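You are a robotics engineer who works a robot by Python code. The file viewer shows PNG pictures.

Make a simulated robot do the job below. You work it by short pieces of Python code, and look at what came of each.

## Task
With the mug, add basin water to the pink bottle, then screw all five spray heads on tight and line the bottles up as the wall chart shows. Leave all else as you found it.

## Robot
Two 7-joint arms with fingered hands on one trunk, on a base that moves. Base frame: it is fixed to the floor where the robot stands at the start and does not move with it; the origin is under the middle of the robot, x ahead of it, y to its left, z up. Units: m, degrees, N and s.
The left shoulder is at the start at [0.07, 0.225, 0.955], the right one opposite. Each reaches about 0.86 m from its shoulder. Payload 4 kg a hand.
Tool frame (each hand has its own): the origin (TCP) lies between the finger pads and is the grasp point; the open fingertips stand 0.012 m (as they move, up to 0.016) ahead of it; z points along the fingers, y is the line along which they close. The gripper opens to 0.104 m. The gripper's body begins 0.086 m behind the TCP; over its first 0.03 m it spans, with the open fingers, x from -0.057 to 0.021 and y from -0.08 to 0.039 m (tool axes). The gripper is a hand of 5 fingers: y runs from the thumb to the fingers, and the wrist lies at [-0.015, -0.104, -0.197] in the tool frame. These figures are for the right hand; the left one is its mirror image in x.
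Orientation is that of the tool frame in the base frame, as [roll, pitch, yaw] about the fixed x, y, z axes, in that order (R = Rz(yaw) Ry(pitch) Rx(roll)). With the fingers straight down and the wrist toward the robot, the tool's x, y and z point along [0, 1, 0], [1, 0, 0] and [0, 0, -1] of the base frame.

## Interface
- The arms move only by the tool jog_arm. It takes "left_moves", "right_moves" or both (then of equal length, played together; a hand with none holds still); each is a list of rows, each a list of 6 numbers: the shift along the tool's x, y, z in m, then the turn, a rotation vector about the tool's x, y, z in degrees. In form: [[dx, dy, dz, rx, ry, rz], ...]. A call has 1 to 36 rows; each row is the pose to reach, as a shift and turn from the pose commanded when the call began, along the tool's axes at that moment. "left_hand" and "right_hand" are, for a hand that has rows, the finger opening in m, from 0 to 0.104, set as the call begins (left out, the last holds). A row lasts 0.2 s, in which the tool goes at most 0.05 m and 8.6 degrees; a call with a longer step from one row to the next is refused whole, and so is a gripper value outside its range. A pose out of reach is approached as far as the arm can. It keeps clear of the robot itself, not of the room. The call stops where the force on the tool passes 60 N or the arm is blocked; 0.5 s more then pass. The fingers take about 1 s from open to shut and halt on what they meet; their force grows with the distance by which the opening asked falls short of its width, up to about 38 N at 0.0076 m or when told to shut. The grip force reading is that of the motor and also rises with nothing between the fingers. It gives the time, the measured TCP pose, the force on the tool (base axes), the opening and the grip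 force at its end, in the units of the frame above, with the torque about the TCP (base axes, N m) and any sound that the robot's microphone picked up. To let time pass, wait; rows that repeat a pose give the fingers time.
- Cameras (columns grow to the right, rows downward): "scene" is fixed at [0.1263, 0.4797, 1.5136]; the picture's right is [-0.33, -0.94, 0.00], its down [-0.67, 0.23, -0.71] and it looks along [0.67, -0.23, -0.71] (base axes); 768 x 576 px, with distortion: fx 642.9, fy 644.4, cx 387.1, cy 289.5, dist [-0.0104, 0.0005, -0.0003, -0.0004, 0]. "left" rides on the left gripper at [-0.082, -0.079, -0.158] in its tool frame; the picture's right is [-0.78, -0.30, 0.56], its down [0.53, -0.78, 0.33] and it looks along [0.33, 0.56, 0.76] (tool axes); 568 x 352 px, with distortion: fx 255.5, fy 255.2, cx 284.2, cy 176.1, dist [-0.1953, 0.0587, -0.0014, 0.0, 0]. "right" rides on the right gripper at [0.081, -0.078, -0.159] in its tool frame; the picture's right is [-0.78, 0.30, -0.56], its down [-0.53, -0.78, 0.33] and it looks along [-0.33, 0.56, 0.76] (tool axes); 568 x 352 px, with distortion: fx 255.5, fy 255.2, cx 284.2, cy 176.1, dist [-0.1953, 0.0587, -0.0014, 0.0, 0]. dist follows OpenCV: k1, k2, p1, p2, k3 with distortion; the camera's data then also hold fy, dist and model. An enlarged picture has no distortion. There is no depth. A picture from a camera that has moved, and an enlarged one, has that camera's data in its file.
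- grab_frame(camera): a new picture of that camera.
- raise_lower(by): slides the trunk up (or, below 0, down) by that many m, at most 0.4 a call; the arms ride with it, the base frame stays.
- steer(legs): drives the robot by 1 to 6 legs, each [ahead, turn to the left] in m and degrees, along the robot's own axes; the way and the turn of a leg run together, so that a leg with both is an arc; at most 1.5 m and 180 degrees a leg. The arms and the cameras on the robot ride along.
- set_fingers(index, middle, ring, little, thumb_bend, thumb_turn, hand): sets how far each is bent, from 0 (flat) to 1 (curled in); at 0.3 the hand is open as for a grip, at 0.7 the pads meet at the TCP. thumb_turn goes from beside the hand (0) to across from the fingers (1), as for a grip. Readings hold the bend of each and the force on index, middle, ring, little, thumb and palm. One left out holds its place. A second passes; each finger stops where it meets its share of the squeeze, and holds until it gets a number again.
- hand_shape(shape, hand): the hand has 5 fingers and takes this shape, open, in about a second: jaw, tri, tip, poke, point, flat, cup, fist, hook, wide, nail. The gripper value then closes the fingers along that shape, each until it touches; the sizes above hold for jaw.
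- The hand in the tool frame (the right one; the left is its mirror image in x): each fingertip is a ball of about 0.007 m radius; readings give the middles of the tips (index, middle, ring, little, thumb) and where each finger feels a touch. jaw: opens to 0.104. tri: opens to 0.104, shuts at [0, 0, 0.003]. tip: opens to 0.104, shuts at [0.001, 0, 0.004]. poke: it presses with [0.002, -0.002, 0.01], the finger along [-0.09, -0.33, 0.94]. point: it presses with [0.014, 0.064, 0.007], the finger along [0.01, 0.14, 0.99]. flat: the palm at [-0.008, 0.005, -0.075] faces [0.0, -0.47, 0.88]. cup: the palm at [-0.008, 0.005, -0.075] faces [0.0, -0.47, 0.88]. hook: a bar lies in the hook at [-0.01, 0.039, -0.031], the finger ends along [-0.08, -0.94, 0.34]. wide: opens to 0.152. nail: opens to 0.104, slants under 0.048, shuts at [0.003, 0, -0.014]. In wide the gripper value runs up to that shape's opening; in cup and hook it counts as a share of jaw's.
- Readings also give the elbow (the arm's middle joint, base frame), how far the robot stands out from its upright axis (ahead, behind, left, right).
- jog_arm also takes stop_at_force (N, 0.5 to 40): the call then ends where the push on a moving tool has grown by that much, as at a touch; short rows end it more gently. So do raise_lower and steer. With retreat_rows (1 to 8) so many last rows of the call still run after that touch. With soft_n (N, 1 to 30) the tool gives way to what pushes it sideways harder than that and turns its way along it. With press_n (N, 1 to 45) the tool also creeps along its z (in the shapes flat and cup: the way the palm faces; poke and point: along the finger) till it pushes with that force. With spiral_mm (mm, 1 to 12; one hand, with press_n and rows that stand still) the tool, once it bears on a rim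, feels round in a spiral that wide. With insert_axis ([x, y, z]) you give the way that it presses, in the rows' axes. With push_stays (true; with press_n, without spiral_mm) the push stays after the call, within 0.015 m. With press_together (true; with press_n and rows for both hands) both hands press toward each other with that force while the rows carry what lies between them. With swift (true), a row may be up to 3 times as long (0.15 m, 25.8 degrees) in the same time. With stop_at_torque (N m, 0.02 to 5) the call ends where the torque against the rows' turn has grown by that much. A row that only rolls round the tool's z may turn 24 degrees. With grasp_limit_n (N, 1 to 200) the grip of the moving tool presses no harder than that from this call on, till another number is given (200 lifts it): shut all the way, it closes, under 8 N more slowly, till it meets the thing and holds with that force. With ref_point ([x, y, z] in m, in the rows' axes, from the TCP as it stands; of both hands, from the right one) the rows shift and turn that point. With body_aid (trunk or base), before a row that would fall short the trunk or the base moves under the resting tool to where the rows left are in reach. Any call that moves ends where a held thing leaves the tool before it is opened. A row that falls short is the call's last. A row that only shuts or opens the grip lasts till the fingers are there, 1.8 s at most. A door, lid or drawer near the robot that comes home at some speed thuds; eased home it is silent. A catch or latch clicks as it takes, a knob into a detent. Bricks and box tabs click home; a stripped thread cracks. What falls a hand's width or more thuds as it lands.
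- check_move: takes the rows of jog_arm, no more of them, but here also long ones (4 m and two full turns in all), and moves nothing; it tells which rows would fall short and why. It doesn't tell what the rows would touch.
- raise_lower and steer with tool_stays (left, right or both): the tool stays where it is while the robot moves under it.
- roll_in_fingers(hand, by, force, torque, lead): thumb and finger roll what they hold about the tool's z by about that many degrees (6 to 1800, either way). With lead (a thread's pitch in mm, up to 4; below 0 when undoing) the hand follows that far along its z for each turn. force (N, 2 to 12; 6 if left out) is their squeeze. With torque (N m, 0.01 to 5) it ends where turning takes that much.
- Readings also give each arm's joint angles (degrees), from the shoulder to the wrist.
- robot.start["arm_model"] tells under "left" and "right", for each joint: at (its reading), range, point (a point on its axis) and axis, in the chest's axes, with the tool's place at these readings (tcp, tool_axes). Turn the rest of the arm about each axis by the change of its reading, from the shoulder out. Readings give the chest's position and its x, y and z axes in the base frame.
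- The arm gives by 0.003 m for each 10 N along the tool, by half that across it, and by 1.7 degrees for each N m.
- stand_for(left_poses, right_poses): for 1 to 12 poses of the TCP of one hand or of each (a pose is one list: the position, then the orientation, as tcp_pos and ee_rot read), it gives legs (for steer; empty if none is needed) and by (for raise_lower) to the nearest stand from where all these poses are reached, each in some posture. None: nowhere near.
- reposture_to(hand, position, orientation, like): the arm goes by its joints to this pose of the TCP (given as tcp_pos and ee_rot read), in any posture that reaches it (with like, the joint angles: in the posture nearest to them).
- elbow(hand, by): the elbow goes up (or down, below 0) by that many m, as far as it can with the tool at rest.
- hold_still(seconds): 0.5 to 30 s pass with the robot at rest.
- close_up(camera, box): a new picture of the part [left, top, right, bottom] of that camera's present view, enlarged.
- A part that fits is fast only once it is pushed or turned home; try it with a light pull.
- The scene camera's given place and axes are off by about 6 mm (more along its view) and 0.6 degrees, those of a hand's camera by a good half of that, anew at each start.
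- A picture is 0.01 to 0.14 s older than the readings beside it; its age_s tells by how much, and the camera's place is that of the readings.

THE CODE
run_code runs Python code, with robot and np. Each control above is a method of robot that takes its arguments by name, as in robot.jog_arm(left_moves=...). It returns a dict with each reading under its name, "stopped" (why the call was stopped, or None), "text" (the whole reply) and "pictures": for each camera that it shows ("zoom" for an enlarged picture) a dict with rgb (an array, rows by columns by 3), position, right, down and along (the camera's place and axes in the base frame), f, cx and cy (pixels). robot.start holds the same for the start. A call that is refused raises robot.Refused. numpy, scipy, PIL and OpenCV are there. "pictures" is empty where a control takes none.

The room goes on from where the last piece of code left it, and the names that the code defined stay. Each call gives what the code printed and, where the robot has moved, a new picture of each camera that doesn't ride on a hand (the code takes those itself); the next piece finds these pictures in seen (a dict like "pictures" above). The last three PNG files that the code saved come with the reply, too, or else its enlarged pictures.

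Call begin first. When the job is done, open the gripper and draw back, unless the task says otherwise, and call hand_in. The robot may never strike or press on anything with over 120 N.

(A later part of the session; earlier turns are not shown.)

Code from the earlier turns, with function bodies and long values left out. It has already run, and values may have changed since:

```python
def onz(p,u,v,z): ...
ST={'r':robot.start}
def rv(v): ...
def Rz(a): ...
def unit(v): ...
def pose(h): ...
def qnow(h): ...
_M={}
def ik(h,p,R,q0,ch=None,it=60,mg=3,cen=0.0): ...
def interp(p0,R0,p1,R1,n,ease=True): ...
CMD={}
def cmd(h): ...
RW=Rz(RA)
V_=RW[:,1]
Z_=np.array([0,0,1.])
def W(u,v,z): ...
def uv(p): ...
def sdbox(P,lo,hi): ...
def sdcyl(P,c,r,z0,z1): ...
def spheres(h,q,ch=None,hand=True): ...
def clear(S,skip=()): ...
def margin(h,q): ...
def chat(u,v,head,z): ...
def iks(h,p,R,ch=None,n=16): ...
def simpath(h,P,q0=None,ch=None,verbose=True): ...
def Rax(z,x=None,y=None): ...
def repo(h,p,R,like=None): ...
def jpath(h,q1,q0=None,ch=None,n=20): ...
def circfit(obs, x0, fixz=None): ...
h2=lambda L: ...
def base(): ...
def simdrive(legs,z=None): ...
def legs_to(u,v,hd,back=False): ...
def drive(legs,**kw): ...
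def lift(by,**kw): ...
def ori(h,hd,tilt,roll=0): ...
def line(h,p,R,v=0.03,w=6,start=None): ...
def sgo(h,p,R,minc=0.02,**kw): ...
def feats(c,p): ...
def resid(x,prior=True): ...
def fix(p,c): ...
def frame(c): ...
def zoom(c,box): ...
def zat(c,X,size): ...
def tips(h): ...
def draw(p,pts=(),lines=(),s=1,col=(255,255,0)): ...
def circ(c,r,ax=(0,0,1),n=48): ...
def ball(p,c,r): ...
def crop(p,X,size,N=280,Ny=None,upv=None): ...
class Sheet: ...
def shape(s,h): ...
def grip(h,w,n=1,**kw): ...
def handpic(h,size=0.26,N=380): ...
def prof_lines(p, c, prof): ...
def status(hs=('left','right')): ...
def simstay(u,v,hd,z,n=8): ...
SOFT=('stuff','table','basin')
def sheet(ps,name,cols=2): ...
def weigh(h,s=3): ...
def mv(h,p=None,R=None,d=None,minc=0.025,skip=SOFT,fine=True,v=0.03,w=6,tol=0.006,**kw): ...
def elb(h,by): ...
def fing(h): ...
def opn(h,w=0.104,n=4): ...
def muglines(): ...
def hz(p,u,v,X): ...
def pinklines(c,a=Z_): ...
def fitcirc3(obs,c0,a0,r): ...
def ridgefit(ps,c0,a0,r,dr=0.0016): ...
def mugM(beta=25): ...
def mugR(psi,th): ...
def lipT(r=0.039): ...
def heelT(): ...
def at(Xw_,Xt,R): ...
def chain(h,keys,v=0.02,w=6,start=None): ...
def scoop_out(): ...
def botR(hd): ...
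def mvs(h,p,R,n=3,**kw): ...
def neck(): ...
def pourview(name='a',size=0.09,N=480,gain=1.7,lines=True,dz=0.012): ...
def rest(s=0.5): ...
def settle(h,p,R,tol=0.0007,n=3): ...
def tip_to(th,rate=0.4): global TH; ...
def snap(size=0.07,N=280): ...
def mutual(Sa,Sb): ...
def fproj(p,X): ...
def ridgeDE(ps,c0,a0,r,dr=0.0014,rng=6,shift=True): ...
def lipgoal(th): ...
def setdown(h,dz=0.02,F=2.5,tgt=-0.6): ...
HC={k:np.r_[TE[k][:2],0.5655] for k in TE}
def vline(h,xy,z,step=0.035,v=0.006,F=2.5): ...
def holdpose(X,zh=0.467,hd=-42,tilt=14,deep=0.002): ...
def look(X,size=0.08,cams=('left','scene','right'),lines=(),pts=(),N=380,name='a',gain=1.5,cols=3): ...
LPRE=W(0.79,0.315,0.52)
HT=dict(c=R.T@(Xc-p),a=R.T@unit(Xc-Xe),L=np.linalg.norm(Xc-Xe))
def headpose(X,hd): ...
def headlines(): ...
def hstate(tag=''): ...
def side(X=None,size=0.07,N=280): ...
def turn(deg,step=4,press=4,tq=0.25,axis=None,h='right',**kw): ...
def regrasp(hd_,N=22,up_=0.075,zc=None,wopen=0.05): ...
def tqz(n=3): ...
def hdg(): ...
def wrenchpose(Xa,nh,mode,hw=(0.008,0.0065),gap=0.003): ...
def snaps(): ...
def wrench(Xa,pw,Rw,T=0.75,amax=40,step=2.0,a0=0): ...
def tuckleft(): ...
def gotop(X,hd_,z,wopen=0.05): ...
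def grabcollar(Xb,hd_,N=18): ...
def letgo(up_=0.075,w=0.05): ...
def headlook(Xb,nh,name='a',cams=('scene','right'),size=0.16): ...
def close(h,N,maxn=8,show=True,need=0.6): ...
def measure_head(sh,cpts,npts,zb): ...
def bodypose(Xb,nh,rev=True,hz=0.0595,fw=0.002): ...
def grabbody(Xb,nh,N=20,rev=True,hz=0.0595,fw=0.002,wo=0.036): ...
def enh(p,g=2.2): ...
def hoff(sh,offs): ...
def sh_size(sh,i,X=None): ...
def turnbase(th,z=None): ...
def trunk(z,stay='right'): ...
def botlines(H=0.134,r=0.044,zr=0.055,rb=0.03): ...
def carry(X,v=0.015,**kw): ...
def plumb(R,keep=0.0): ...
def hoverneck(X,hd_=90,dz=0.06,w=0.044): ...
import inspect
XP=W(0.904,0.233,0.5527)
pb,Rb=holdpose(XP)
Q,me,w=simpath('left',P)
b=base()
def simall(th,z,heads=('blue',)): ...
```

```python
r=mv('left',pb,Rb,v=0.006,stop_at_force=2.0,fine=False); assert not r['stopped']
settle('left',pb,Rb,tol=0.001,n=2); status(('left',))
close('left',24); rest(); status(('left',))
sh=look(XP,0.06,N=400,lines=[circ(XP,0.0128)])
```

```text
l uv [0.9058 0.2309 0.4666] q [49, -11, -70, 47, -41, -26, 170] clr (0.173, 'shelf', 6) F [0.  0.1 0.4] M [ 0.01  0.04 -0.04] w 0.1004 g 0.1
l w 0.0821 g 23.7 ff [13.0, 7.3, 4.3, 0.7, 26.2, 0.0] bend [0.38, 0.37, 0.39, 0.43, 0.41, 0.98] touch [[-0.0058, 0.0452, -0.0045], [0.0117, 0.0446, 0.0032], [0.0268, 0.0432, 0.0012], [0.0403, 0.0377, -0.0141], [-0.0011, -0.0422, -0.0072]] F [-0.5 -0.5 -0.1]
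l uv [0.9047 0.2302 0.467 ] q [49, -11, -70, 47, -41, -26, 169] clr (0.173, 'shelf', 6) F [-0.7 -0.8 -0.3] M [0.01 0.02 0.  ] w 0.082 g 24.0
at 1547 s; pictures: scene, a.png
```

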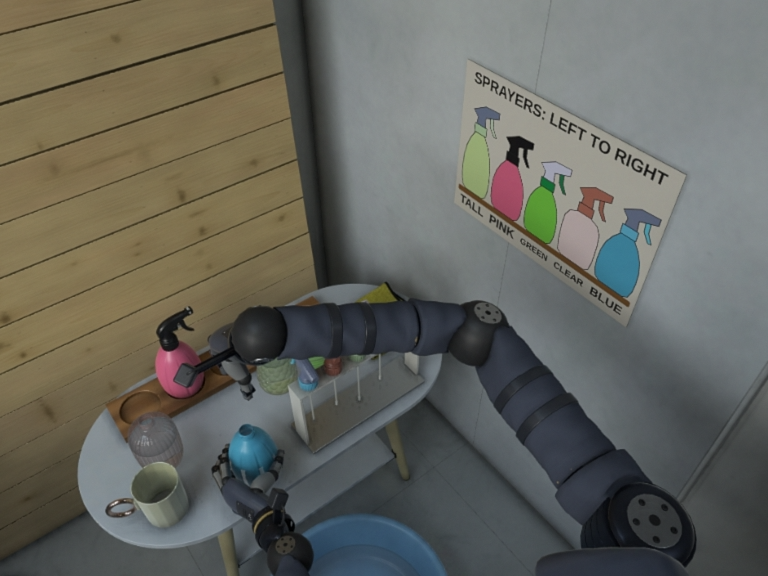

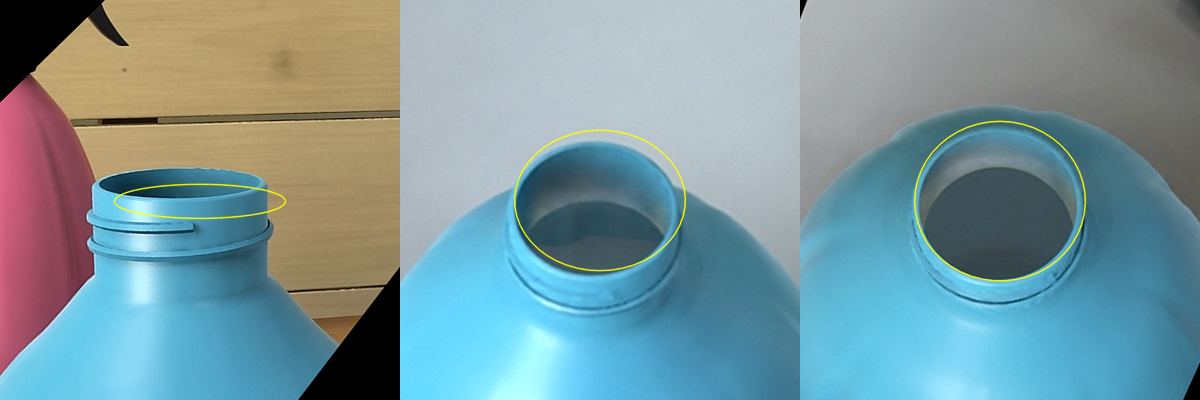

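```python
XP=W(0.9035,0.2335,0.5527)
Xb=np.r_[HC['blue'][:2],0.567]; p,R=bodypose(Xb,0)
mvs('right',p+[0,0,0.06],R,3,grip=0.04); settle('right',p+[0,0,0.06],R); status(('right',))
sh=headlook(Xb,0,cams=('left','scene','right'))
```

```text
r uv [0.9127 0.1018 0.687 ] q [89, 52, -66, 65, 104, -83, -54] clr (0.123, 'wall', 6) F [0.  0.  0.9] M [ 0.01  0.03 -0.01] w 0.0391 g 0.0
at 1561 s; pictures: scene, a.png
```

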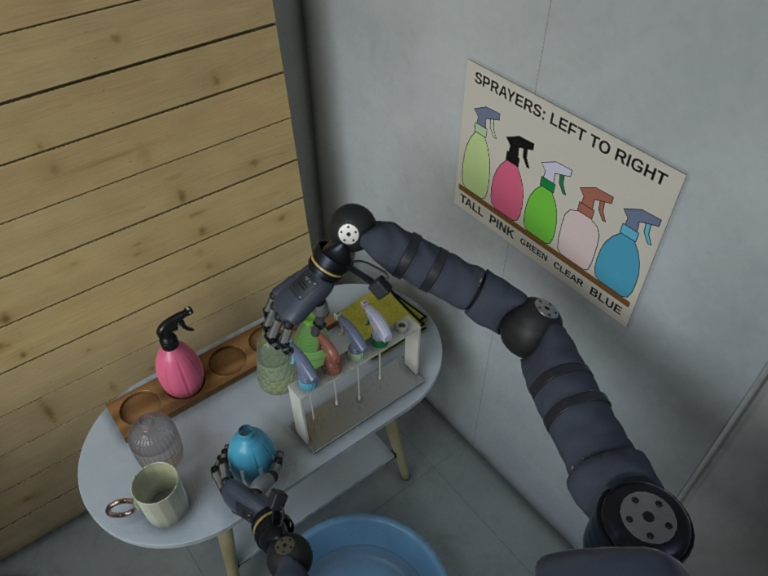

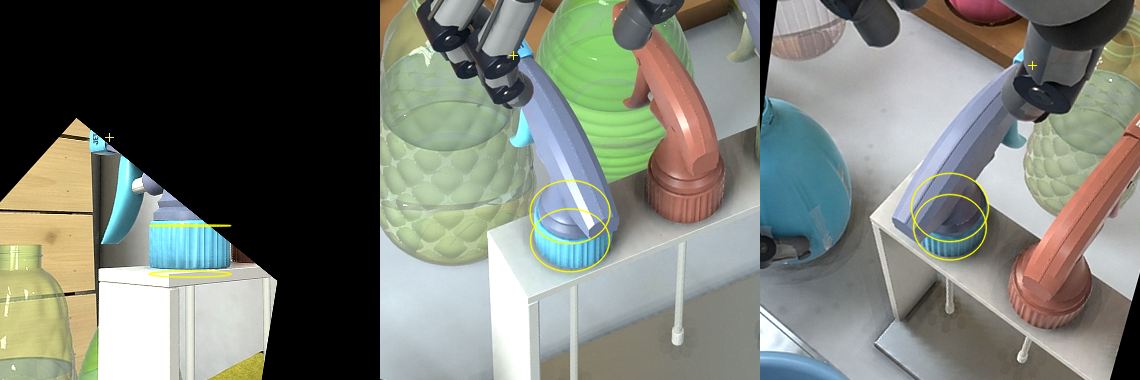

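```python
p,R=bodypose(Xb,0,hz=0.057,fw=0.004); mv('right',p+[0,0,0.035],R,grip=0.038,fine=False)
r=mv('right',p,R,v=0.005,stop_at_force=2.0,fine=False); assert not r['stopped']
settle('right',p,R,tol=0.001,n=2); status(('right',)); fing('right')
sh=headlook(Xb,0,cams=('left','scene','right'),size=0.14)
```

```text
r uv [0.9132 0.1027 0.6236] q [82, 54, -66, 68, 104, -76, -56] clr (0.113, 'wall', 6) F [0.3 0.2 0.5] M [0.03 0.02 0.01] w 0.0382 g 0.0
r w 0.0382 g 0.0 ff [0.0, 0.0, 0.0, 0.1, 0.0, 0.1] bend [0.56, 0.55, 0.55, 0.55, 0.55, 1.0] touch None F [0.3 0.2 0.5]
at 1571 s; pictures: scene, a.png
```

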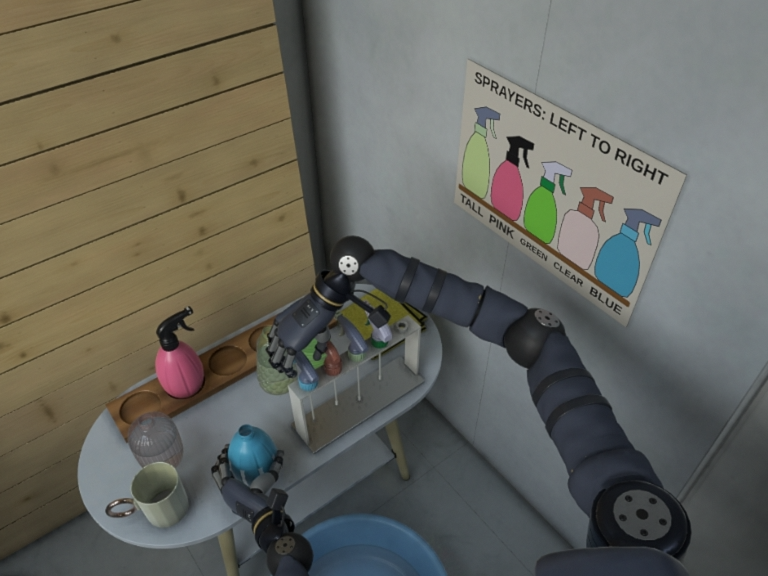

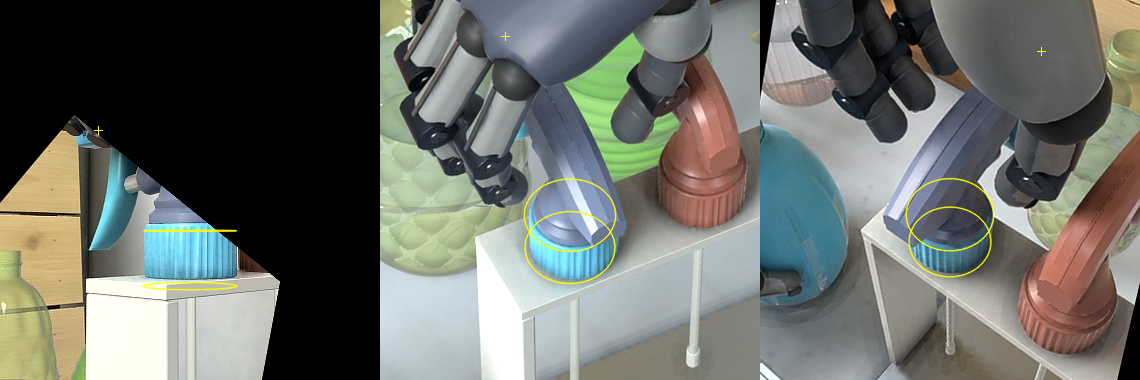

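```python
close('right',14); rest(); CMD.pop('right',None); p,R=pose('right'); print(uv(p),uv(weigh('right',1)))
HT['c']=R.T@(Xb-p); HT['a']=R.T@Z_; HT['n']=R.T@(RW@Rz(0)[:,0]); print(HT)
sh=headlook(Xb,0,cams=('left','scene','right'),size=0.14)
```

```text
r w 0.0063 g 13.7 ff [9.4, 3.9, 1.0, 0.0, 13.4, 0.0] bend [0.68, 0.69, 0.7, 0.72, 0.62, 1.0] touch [[0.0059, 0.0039, 0.0056], [-0.0101, 0.0029, 0.0043], [-0.027, 0.0006, -0.0017], None, [-0.0003, -0.0137, 0.0024]] F [-0.5  1.4 -0.2]
[0.9131 0.103  0.6237] [-0.1558  0.9444  0.49  ]
{'c': array([ 0.0112, -0.0014,  0.0557]), 'a': array([-0.1426, -0.0017, -0.9898]), 'L': np.float64(0.12234387104779576), 'n': array([-0.9898,  0.0037,  0.1426])}
at 1580 s; pictures: scene, a.png
```

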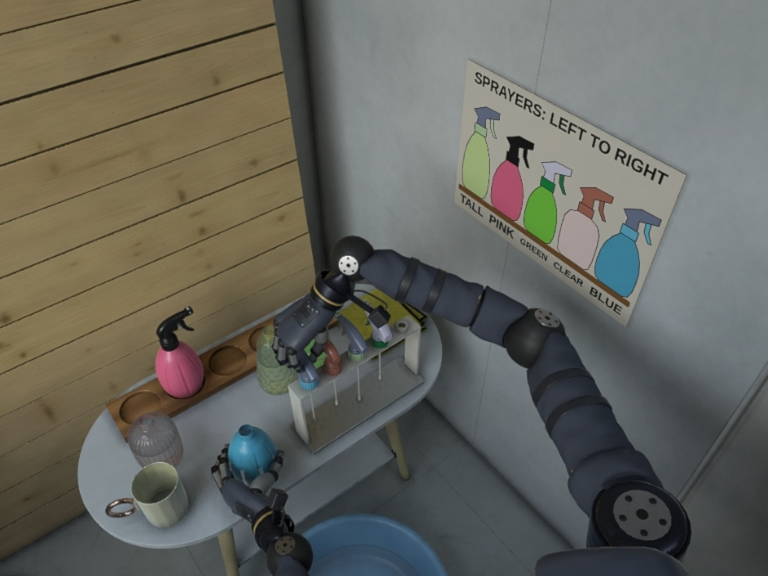

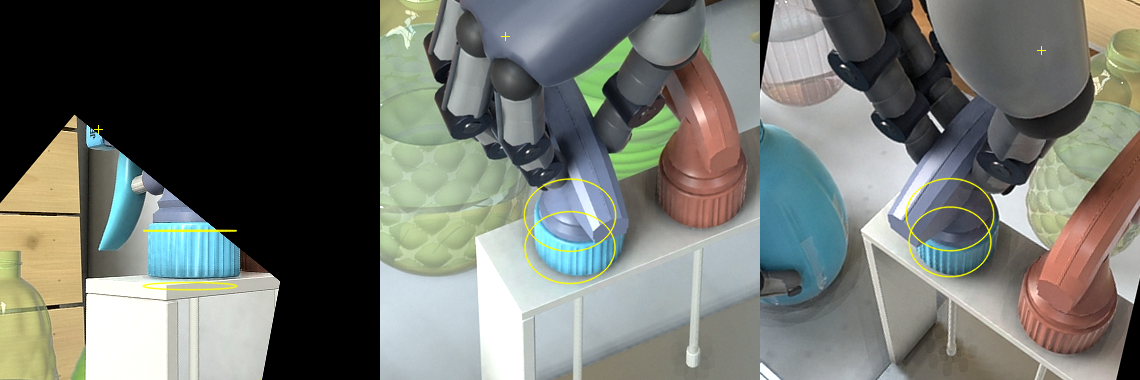

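```python
p,R=pose('right'); xy=p+0.002*V_
mv('right',xy,R); print(uv(weigh('right',1)))
ok=vline('right',xy,p[2]+0.035); print(ok,uv(weigh('right',1))); fing('right')
sh=look(Xb+[0,0,-0.02],0.2,N=420)
```

```text
[ 0.1974 -0.1693 -0.05  ]
True [-0.2475  0.112  -0.41  ]
r w 0.0048 g 13.9 ff [9.6, 2.2, 1.4, 0.0, 13.1, 0.1] bend [0.68, 0.7, 0.7, 0.72, 0.62, 1.0] touch [[0.0051, 0.0019, 0.0038], [-0.0107, 0.0018, 0.0033], [-0.0275, -0.0004, 0.0004], None, [0.0001, -0.0126, 0.0033]] F [-1.2 -0.   0. ]
at 1595 s; pictures: scene, a.png
```

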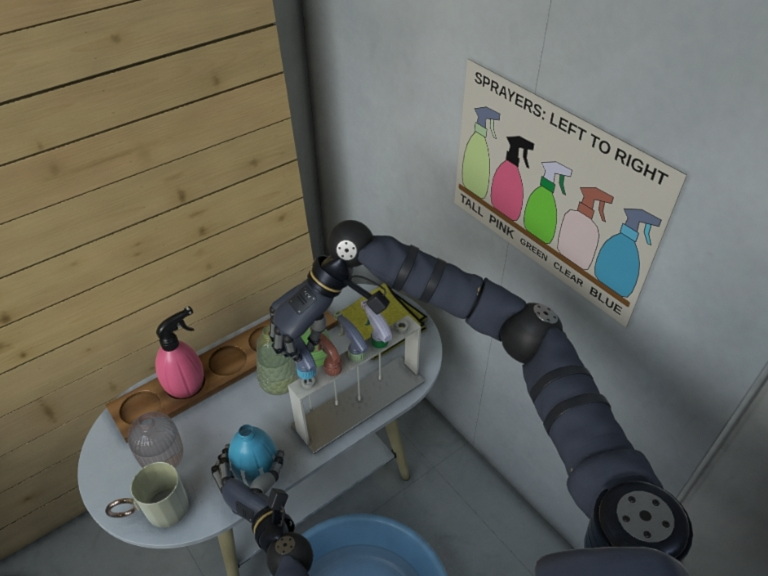

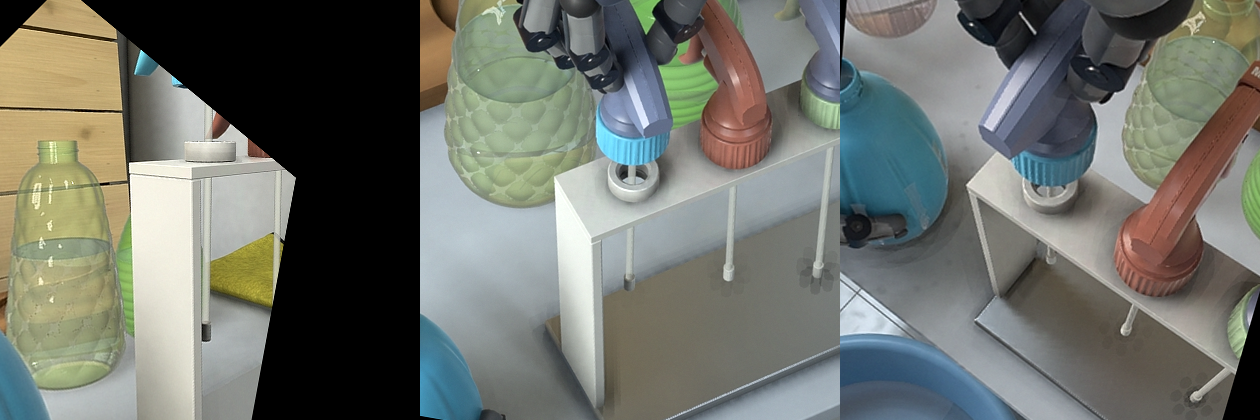

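```python
ok=vline('right',xy,0.772); print(ok,uv(weigh('right',1))); fing('right'); status(('right',))
sh=look(Xb+[0,0,0.06],0.2,N=420)
```

```text
True [-0.1006 -0.083  -0.2   ]
r w 0.0055 g 14.2 ff [8.7, 2.0, 2.1, 0.0, 12.9, 0.1] bend [0.69, 0.69, 0.7, 0.72, 0.62, 1.0] touch [[0.0068, 0.0021, 0.0046], [-0.0108, 0.0023, 0.0044], [-0.0277, 0.0011, -0.0007], None, [0.0003, -0.0138, 0.003]] F [-0.2 -0.8 -0.2]
r uv [0.9139 0.1057 0.7695] q [99, 46, -64, 56, 103, -92, -53] clr (0.152, 'wall', 6) F [-0.2 -0.8 -0.2] M [-0.01 -0.05 -0.02] w 0.0055 g 14.2
at 1611 s; pictures: scene, a.png
```

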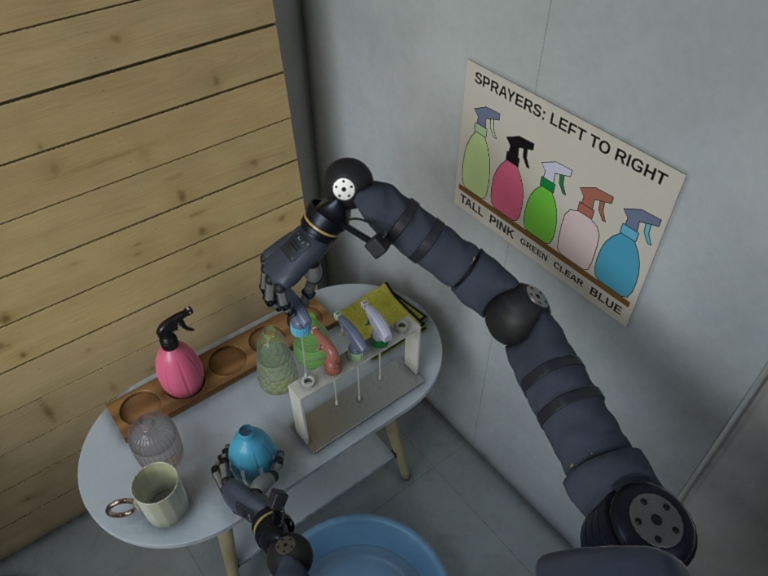

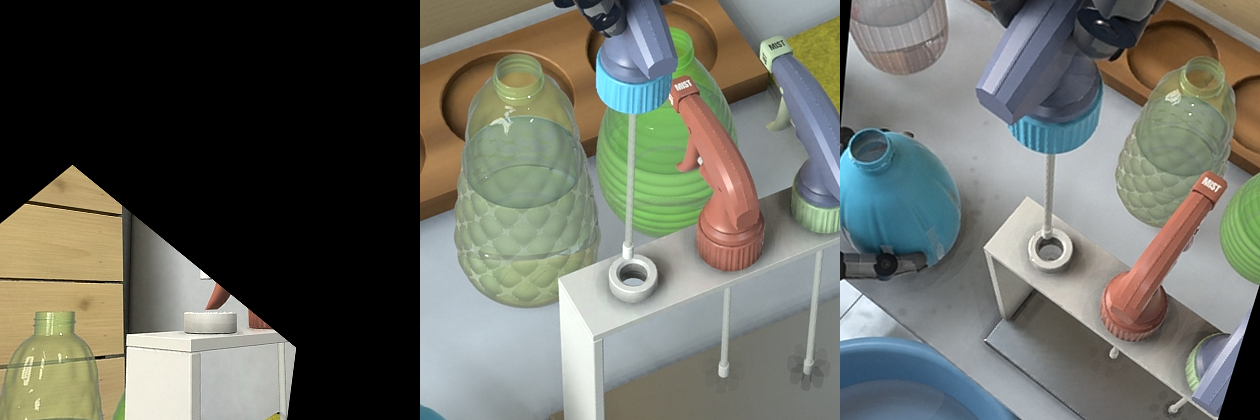

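```python
HT['c']=HT['c']+np.array([0,-0.002,0]); HT['L']=0.119
ph,Rh=headpose(np.r_[XP[:2],0.713],190); mvs('right',ph,Rh,2)
ph,Rh=headpose(np.r_[XP[:2],0.686],190); r=mv('right',ph,Rh,v=0.008,stop_at_force=2.5); status(('right',))
def tubeview(size=0.06):
    p,R=pose('right'); c=p+R@HT['c']; a=R@HT['a']; te=c-a*HT['L']
    pics=[zat(cm,te,size*1.6) for cm in ('left','scene','right')]
    s1=Sheet(pics,te,size,N=380,cols=3,name='a',lines=[circ(XP,0.0128),circ(te,0.003,a),np.array([te,c])],gain=1.5)
    pics=[zat(cm,c,size*1.6) for cm in ('scene','right')]
    s2=Sheet(pics,c,size,N=380,cols=3,name='b',lines=headlines()+[np.array([te,c])],gain=1.5)
    print('collar',uv(c),'tube end',uv(te)); return s1,s2
s1,s2=tubeview()
```

```text
r uv [0.9054 0.2373 0.7429] q [98, 30, -67, 46, 104, -88, -59] clr (0.246, 'wall', 6) F [ 0.   0.  -0.5] M [-0.02 -0.02 -0.01] w 0.0053 g 13.6
collar [0.9027 0.2338 0.6862] tube end [0.9021 0.2347 0.5672]
at 1623 s; pictures: scene, a.png, b.png
```

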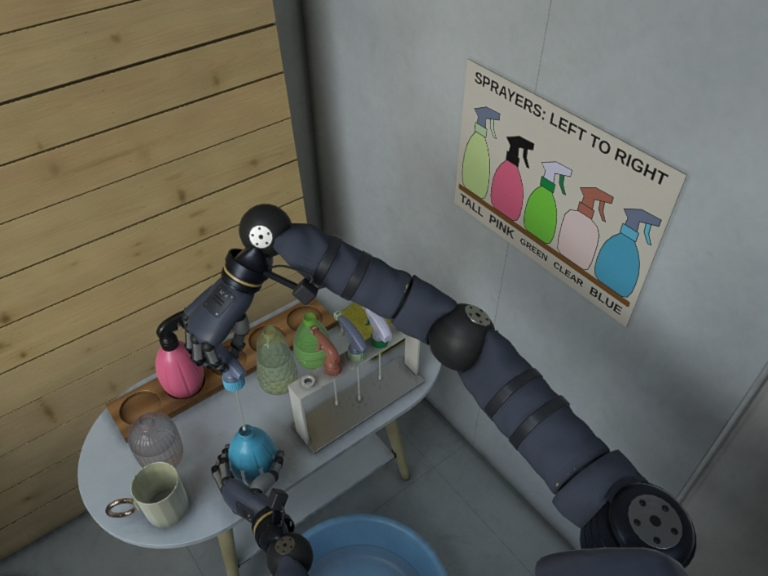

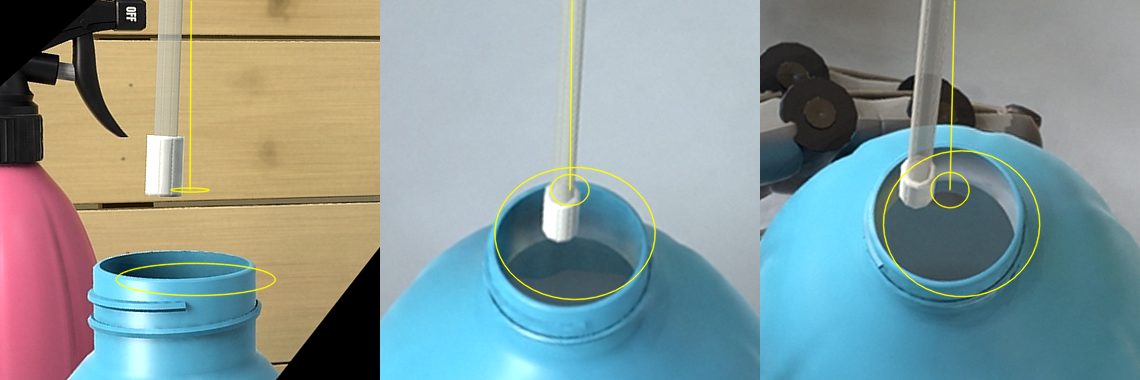

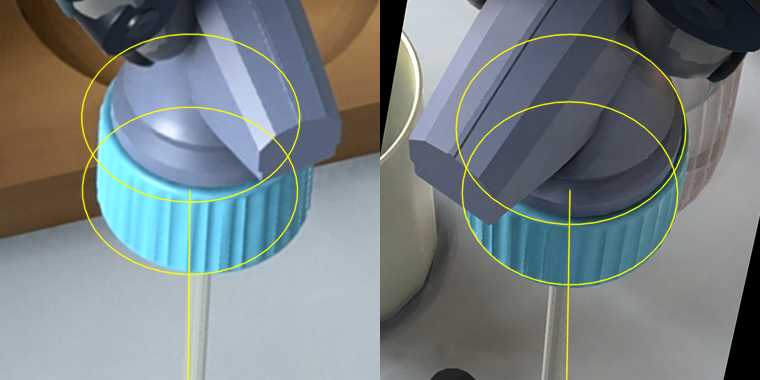

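```python
te=s1.tri([(164,194),(560,235),(917,200)]); nk=s1.tri([(174,267),(570,245),(944,218)]); cb=s2.tri([(204,189),(572,193)])
print(te,nk,cb)
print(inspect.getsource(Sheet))
```

```text
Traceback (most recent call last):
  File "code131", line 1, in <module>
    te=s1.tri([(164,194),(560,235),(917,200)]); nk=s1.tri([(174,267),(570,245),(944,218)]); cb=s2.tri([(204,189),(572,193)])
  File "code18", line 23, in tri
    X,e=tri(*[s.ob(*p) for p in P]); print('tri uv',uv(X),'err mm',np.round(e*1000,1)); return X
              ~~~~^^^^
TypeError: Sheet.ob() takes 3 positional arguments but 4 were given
at 1623 s; pictures: none, as the robot has not moved
```

```python
te=s1.tri((164,194),(560,235),(917,200)); nk=s1.tri((174,267),(570,245),(944,218)); cb=s2.tri((204,189),(572,193))
p,R=pose('right'); print(uv(p+R@HT['c']))
print('collar by plane',[uv(onz(*s2.ob(*c),0.6862)) for c in ((204,189),(572,193))])
print('axis',uv(unit(cb-te)),np.linalg.norm(cb-te))
```

```text
tri uv [0.8964 0.2384 0.5662] err mm [1.8 1.5 1.5]
tri uv [0.9011 0.236  0.5546] err mm [1.5 1.1 0.7]
tri uv [0.9014 0.232  0.6877] err mm [0.4 0.4]
[0.9027 0.2338 0.6862]
collar by plane [array([0.9021, 0.2316, 0.6862]), array([0.9025, 0.233 , 0.6862])]
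axis [ 0.041  -0.0519  0.9978] 0.12178207702203538
at 1623 s; pictures: none, as the robot has not moved
```

```python
def sethead(c,a,L=None):
    p,R=pose('right'); HT['c']=R.T@(np.array(c)-p); HT['a']=R.T@unit(a)
    if L: HT['L']=L
sethead(W(0.9018,0.2323,0.687),RW@np.array([0.037,-0.046,1]),0.121)
XP=W(0.9015,0.2355,0.5535)
ph,Rh=headpose(np.r_[XP[:2],0.682],190); r=mv('right',ph,Rh,v=0.004,stop_at_force=2.5); status(('right',))
s1,s2=tubeview()
```

```text
r uv [0.9045 0.2421 0.7385] q [98, 30, -68, 48, 102, -87, -57] clr (0.246, 'wall', 6) F [ 0.6 -0.1 -0.8] M [-0.05  0.01 -0.02] w 0.0054 g 13.8
collar [0.9027 0.2349 0.6828] tube end [0.9024 0.2357 0.5618]
at 1633 s; pictures: scene, a.png, b.png
```

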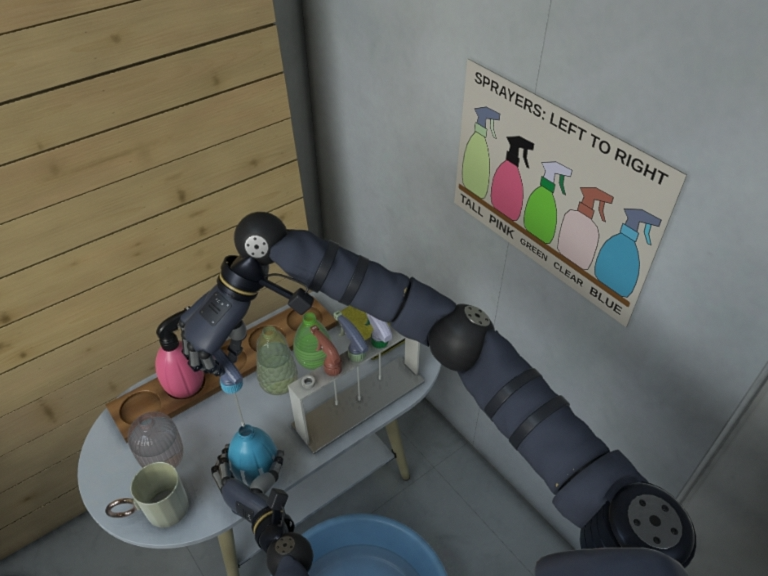

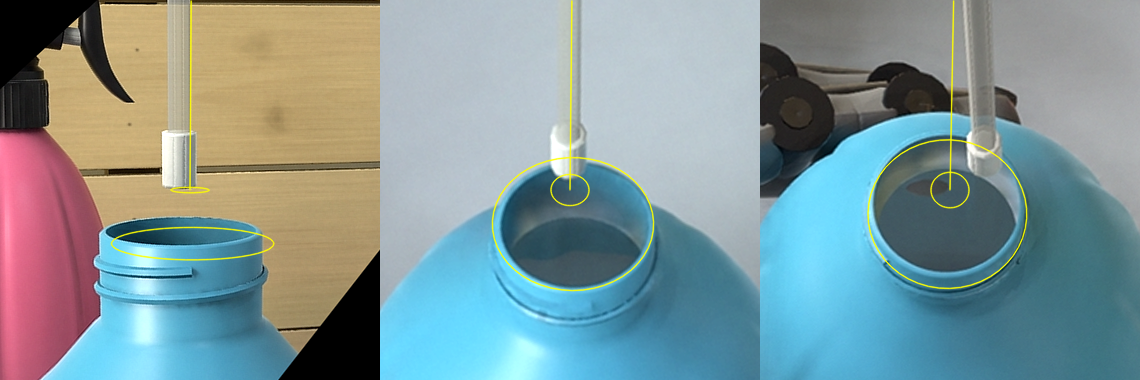

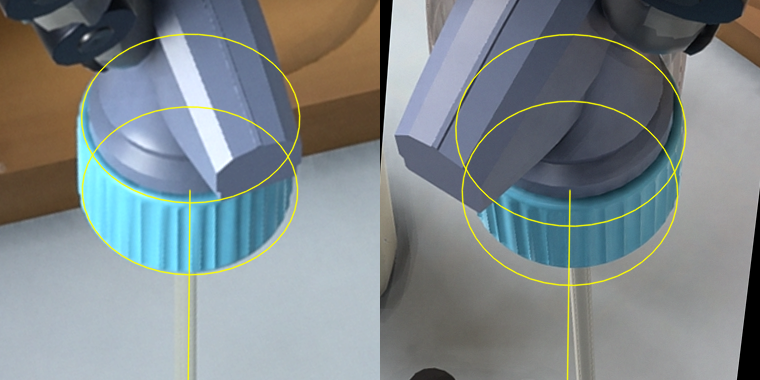

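```python
te=s1.tri((179,186),(568,172),(985,168)); cb=s2.tri((184,187),(572,172)); print(uv(unit(cb-te)))
close('right',24); rest(); CMD.pop('right',None)
s1,s2=tubeview()
```

```text
tri uv [0.9082 0.2351 0.5608] err mm [1.4 1.6 1.2]
tri uv [0.9041 0.236  0.6834] err mm [1. 1.]
[-0.0333  0.0073  0.9994]
r w 0.0025 g 24.3 ff [16.1, 4.8, 2.2, 0.0, 23.2, 0.0] bend [0.68, 0.69, 0.7, 0.72, 0.63, 1.0] touch [[0.0058, 0.0022, 0.0055], [-0.0099, 0.0019, 0.0042], [-0.0267, -0.0001, -0.0001], None, [-0.0005, -0.0131, 0.0024]] F [-0.2 -0.2 -0.2]
collar [0.9027 0.2351 0.6828] tube end [0.9023 0.2359 0.5618]
at 1640 s; pictures: scene, a.png, b.png
```

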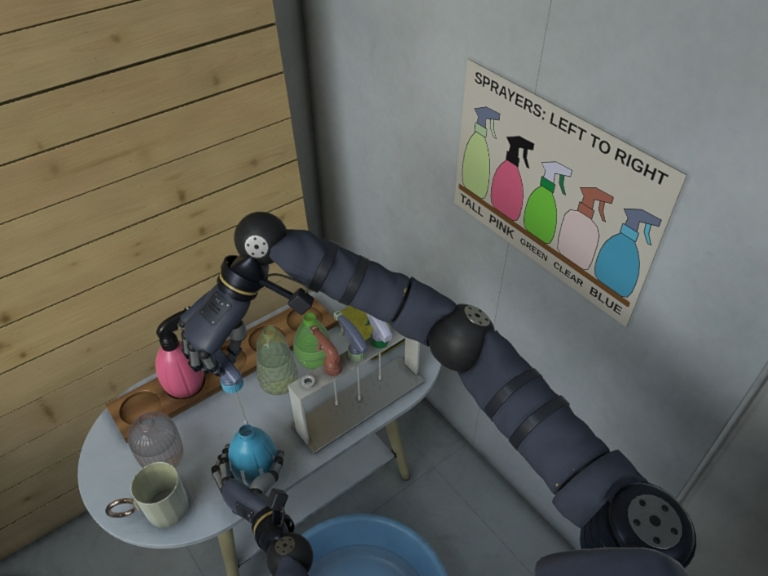

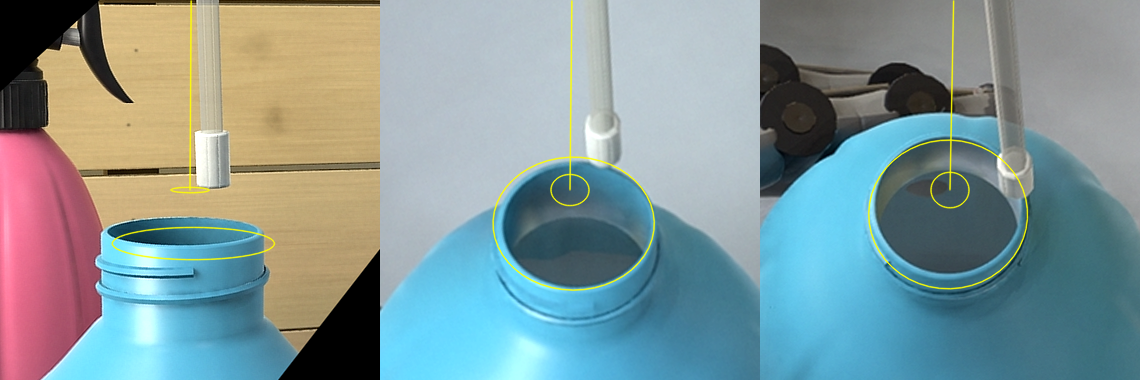

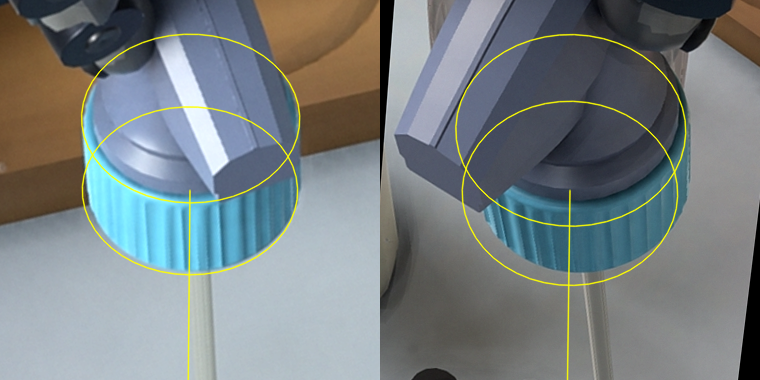

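```python
te=s1.tri((213,186),(604,162),(1016,190)); cb=s2.tri((194,187),(581,177)); print(uv(unit(cb-te)))
sethead(cb,cb-te,0.122)
ph,Rh=headpose(np.r_[XP[:2],0.683],190); r=mv('right',ph,Rh,v=0.004,stop_at_force=2.5); status(('right',))
s1,s2=tubeview()
```

```text
tri uv [0.9088 0.2292 0.5605] err mm [1.5 1.7 1.3]
tri uv [0.9043 0.2346 0.6828] err mm [1.2 1.2]
[-0.0365  0.0435  0.9984]
r uv [0.9032 0.2398 0.7392] q [97, 30, -66, 46, 104, -88, -58] clr (0.246, 'wall', 6) F [-0.2 -0.4 -0.1] M [0.   0.   0.01] w 0.0019 g 23.9
collar [0.9008 0.2346 0.6833] tube end [0.8999 0.2348 0.5613]
at 1649 s; pictures: scene, a.png, b.png
```

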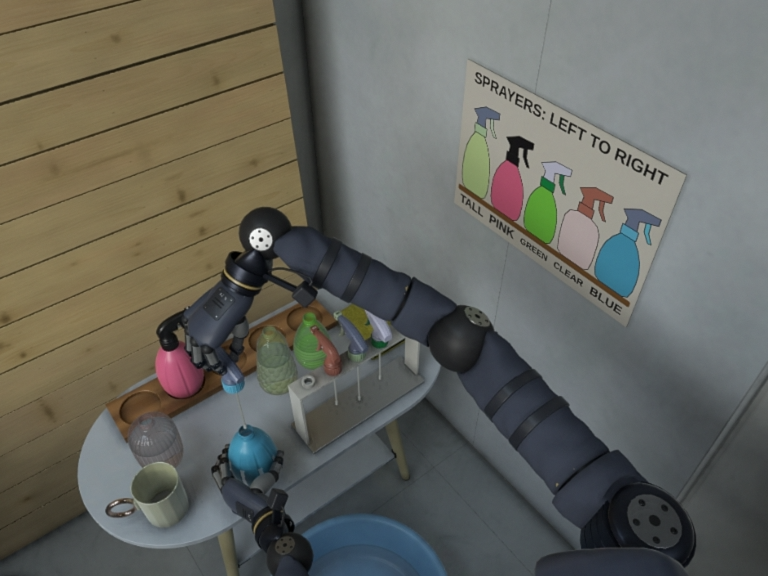

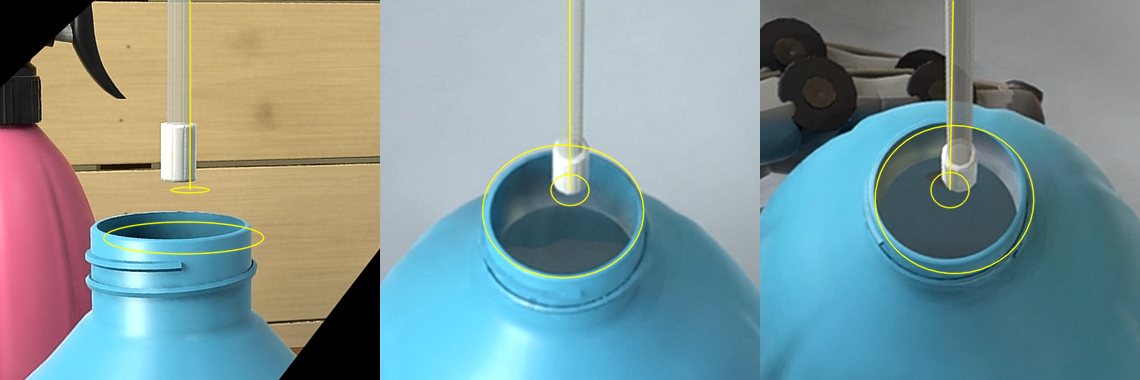

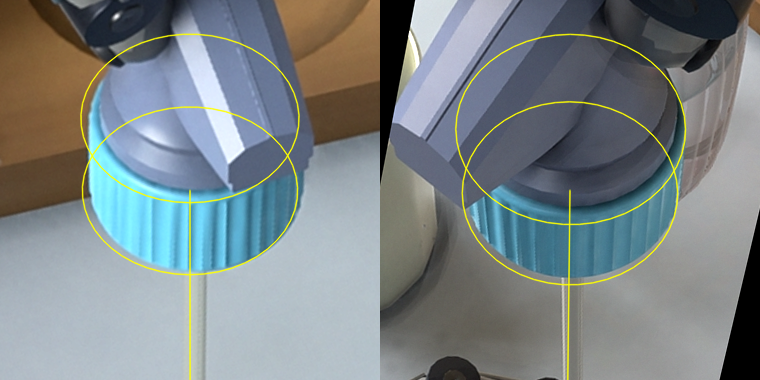

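```python
ph,Rh=headpose(np.r_[XP[:2],0.561],190)
ok=vline('right',ph,ph[2],F=2.0); settle('right',ph,Rh,tol=0.0007,n=2); print(ok); hstate()
def collarview(size=0.06,name='a'):
    p,R=pose('right'); c=p+R@HT['c']
    return look(c,size,N=400,lines=headlines()+[circ(XP,0.0128)],name=name)
sh=collarview()
```

```text
True
 collar [0.9011 0.2351 0.5627] hd -170.0 FR [ 0.1  0.3 -0.2] MR [ 0.02 -0.02  0.  ] FL [-0.2  0.1  0.1] ML [ 0.12 -0.01  0.01] w 0.0012 0.0738 q [84, 35, -67, 57, 103, -77, -60]
at 1672 s; pictures: scene, a.png
```

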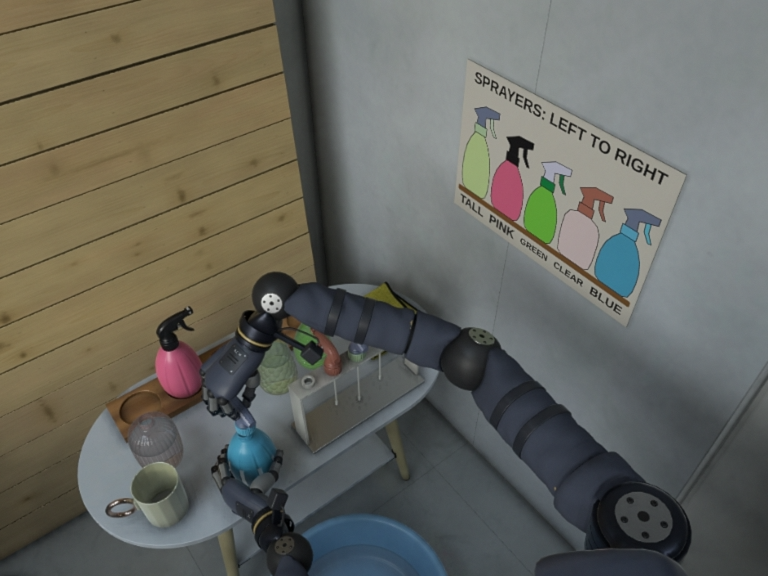

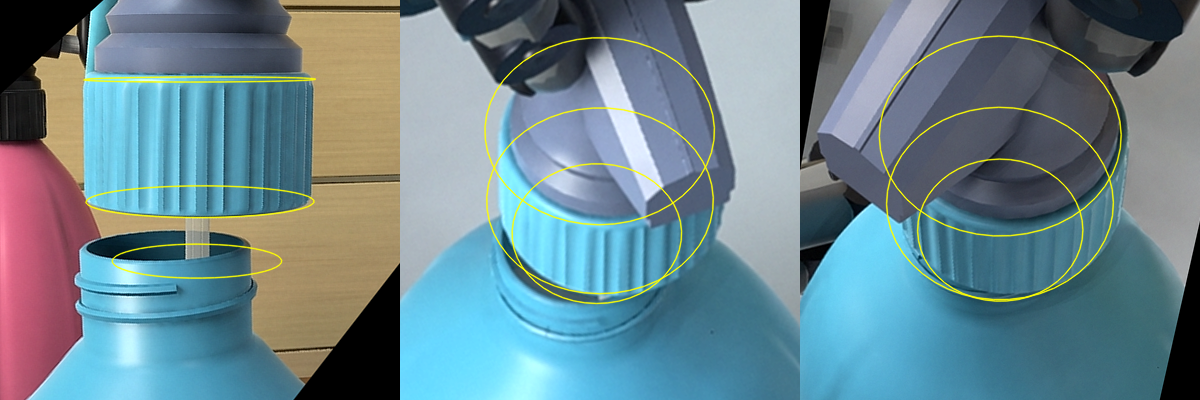

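```python
fing('left'); print(ST['r']['left_fingertips']); rest(2); fing('left'); status(('left',))
sh=look(np.r_[XP[:2],0.48],0.2,N=450,lines=[circ(XP,0.0128),circ(np.r_[XP[:2],0.46],0.044)])
```

```text
l w 0.0738 g 23.9 ff [14.6, 9.6, 3.3, 2.8, 28.9, 0.1] bend [0.39, 0.38, 0.39, 0.44, 0.46, 0.98] touch [[-0.0062, 0.0447, -0.0047], [0.0116, 0.0452, 0.0017], [0.0271, 0.0434, 0.001], [0.0416, 0.0379, -0.0139], [-0.0009, -0.0405, -0.0079]] F [0.5 0.6 0.6]
[[-0.0055, 0.0477, 0.0046], [0.0113, 0.0485, 0.0043], [0.0277, 0.0483, -0.0004], [0.0417, 0.0433, -0.0129], [-0.0018, -0.0427, 0.0023]]
l w 0.0738 g 24.3 ff [14.7, 9.5, 3.1, 2.7, 28.9, 0.0] bend [0.39, 0.38, 0.39, 0.44, 0.46, 0.98] touch [[-0.0057, 0.0447, -0.0047], [0.0125, 0.0445, 0.0021], [0.0273, 0.0429, 0.0006], [0.0404, 0.0382, -0.0137], [-0.0012, -0.0406, -0.0083]] F [-0.6  0.2  0.4]
l uv [0.9047 0.2319 0.466 ] q [49, -10, -70, 48, -40, -26, 169] clr (0.169, 'shelf', 6) F [-0.6  0.2  0.4] M [0.14 0.02 0.  ] w 0.0738 g 24.3
at 1678 s; pictures: scene, a.png
```

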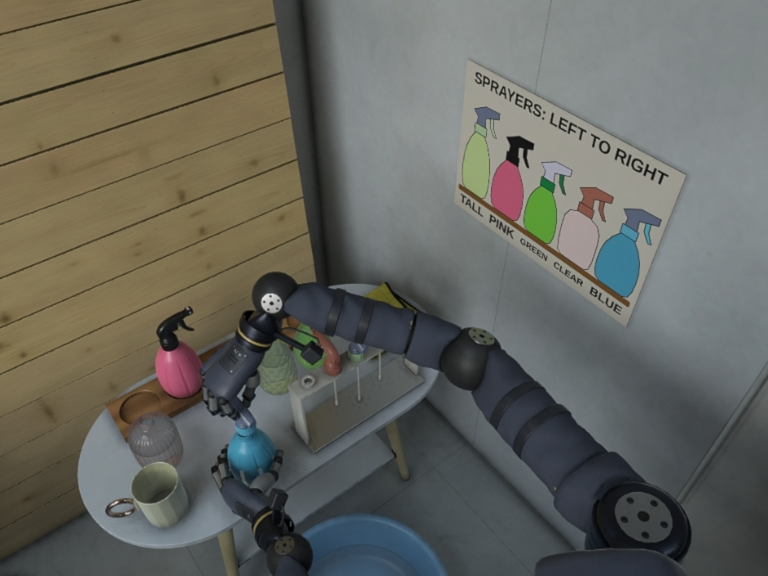

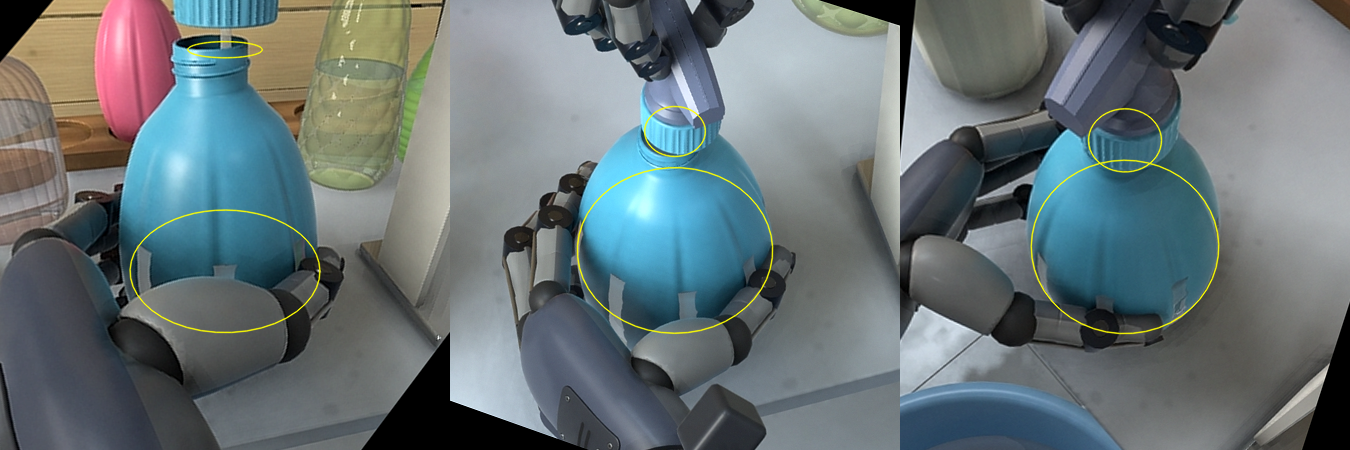

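```python
CMD.pop('left',None); p,R=pose('left'); mv('left',p-0.0018*R[:,1],R,fine=False); rest(1); status(('left',)); fing('left')
sh=collarview()
```

```text
l uv [0.9036 0.2312 0.4663] q [50, -10, -72, 47, -41, -26, 171] clr (0.169, 'shelf', 6) F [1.3 1.1 3.2] M [ 0.21 -0.   -0.04] w 0.0739 g 23.7
l w 0.0739 g 23.7 ff [14.8, 9.9, 3.2, 2.9, 28.6, 0.0] bend [0.39, 0.38, 0.39, 0.43, 0.46, 0.98] touch [[-0.0063, 0.0447, -0.0057], [0.0124, 0.0448, 0.002], [0.0267, 0.0443, 0.0012], [0.0412, 0.0382, -0.0136], [-0.0008, -0.0407, -0.0079]] F [1.3 1.1 3.2]
at 1684 s; pictures: scene, a.png
```

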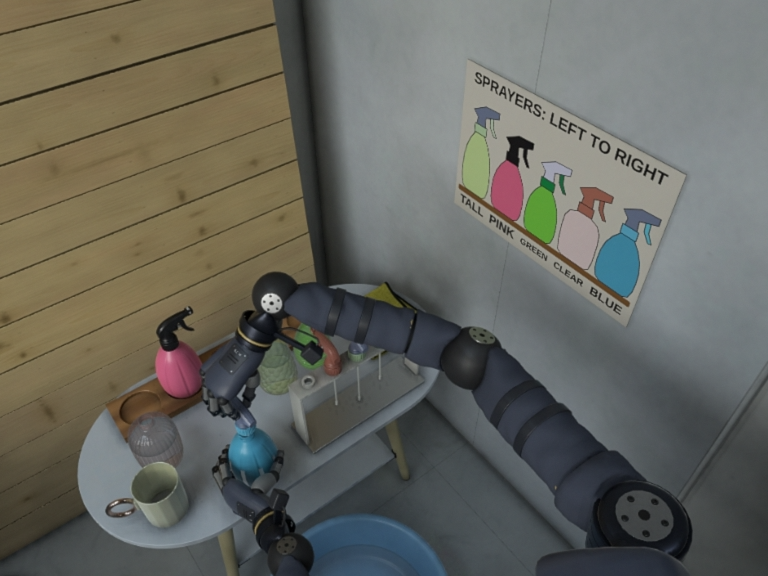

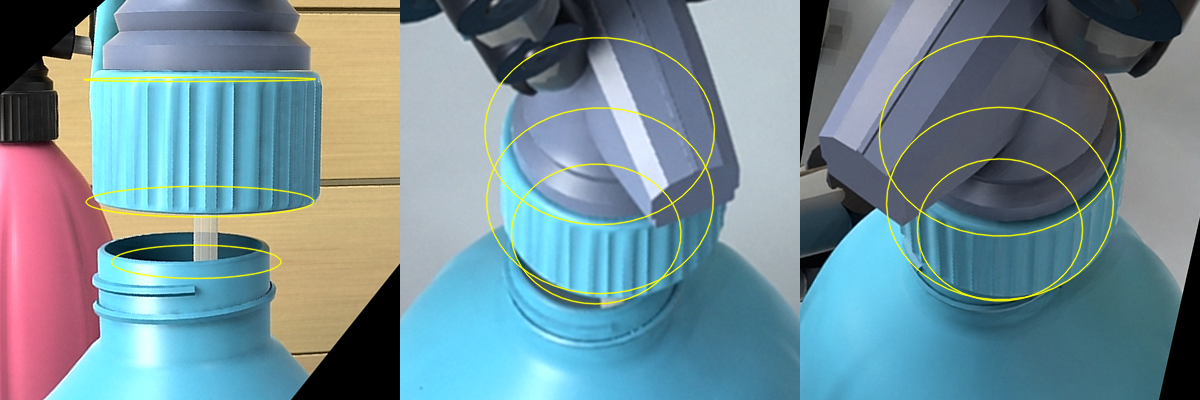

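```python
nk=sh.tri((185,248),(593,247)); cb=sh.tri((206,197),(613,196)); d=nk-cb; print(uv(d))
p,R=pose('right'); print(uv(p+R@HT['c']))
mv('right',cmd('right')[0]+np.r_[d[:2]*0.9,-0.002],v=0.003); hstate()
sh=collarview()
```

```text
tri uv [0.8974 0.2375 0.5562] err mm [0.4 0.4]
tri uv [0.901  0.2335 0.5632] err mm [0.5 0.5]
[-0.0035  0.004  -0.007 ]
[0.9011 0.235  0.5628]
 collar [0.8989 0.238  0.5598] hd -170.4 FR [-0.3 -0.  -0. ] MR [ 0.02 -0.01 -0.01] FL [0.9 0.5 1.8] ML [ 0.19 -0.06 -0.01] w 0.0006 0.0739 q [84, 35, -67, 58, 102, -76, -58]
at 1693 s; pictures: scene, a.png
```

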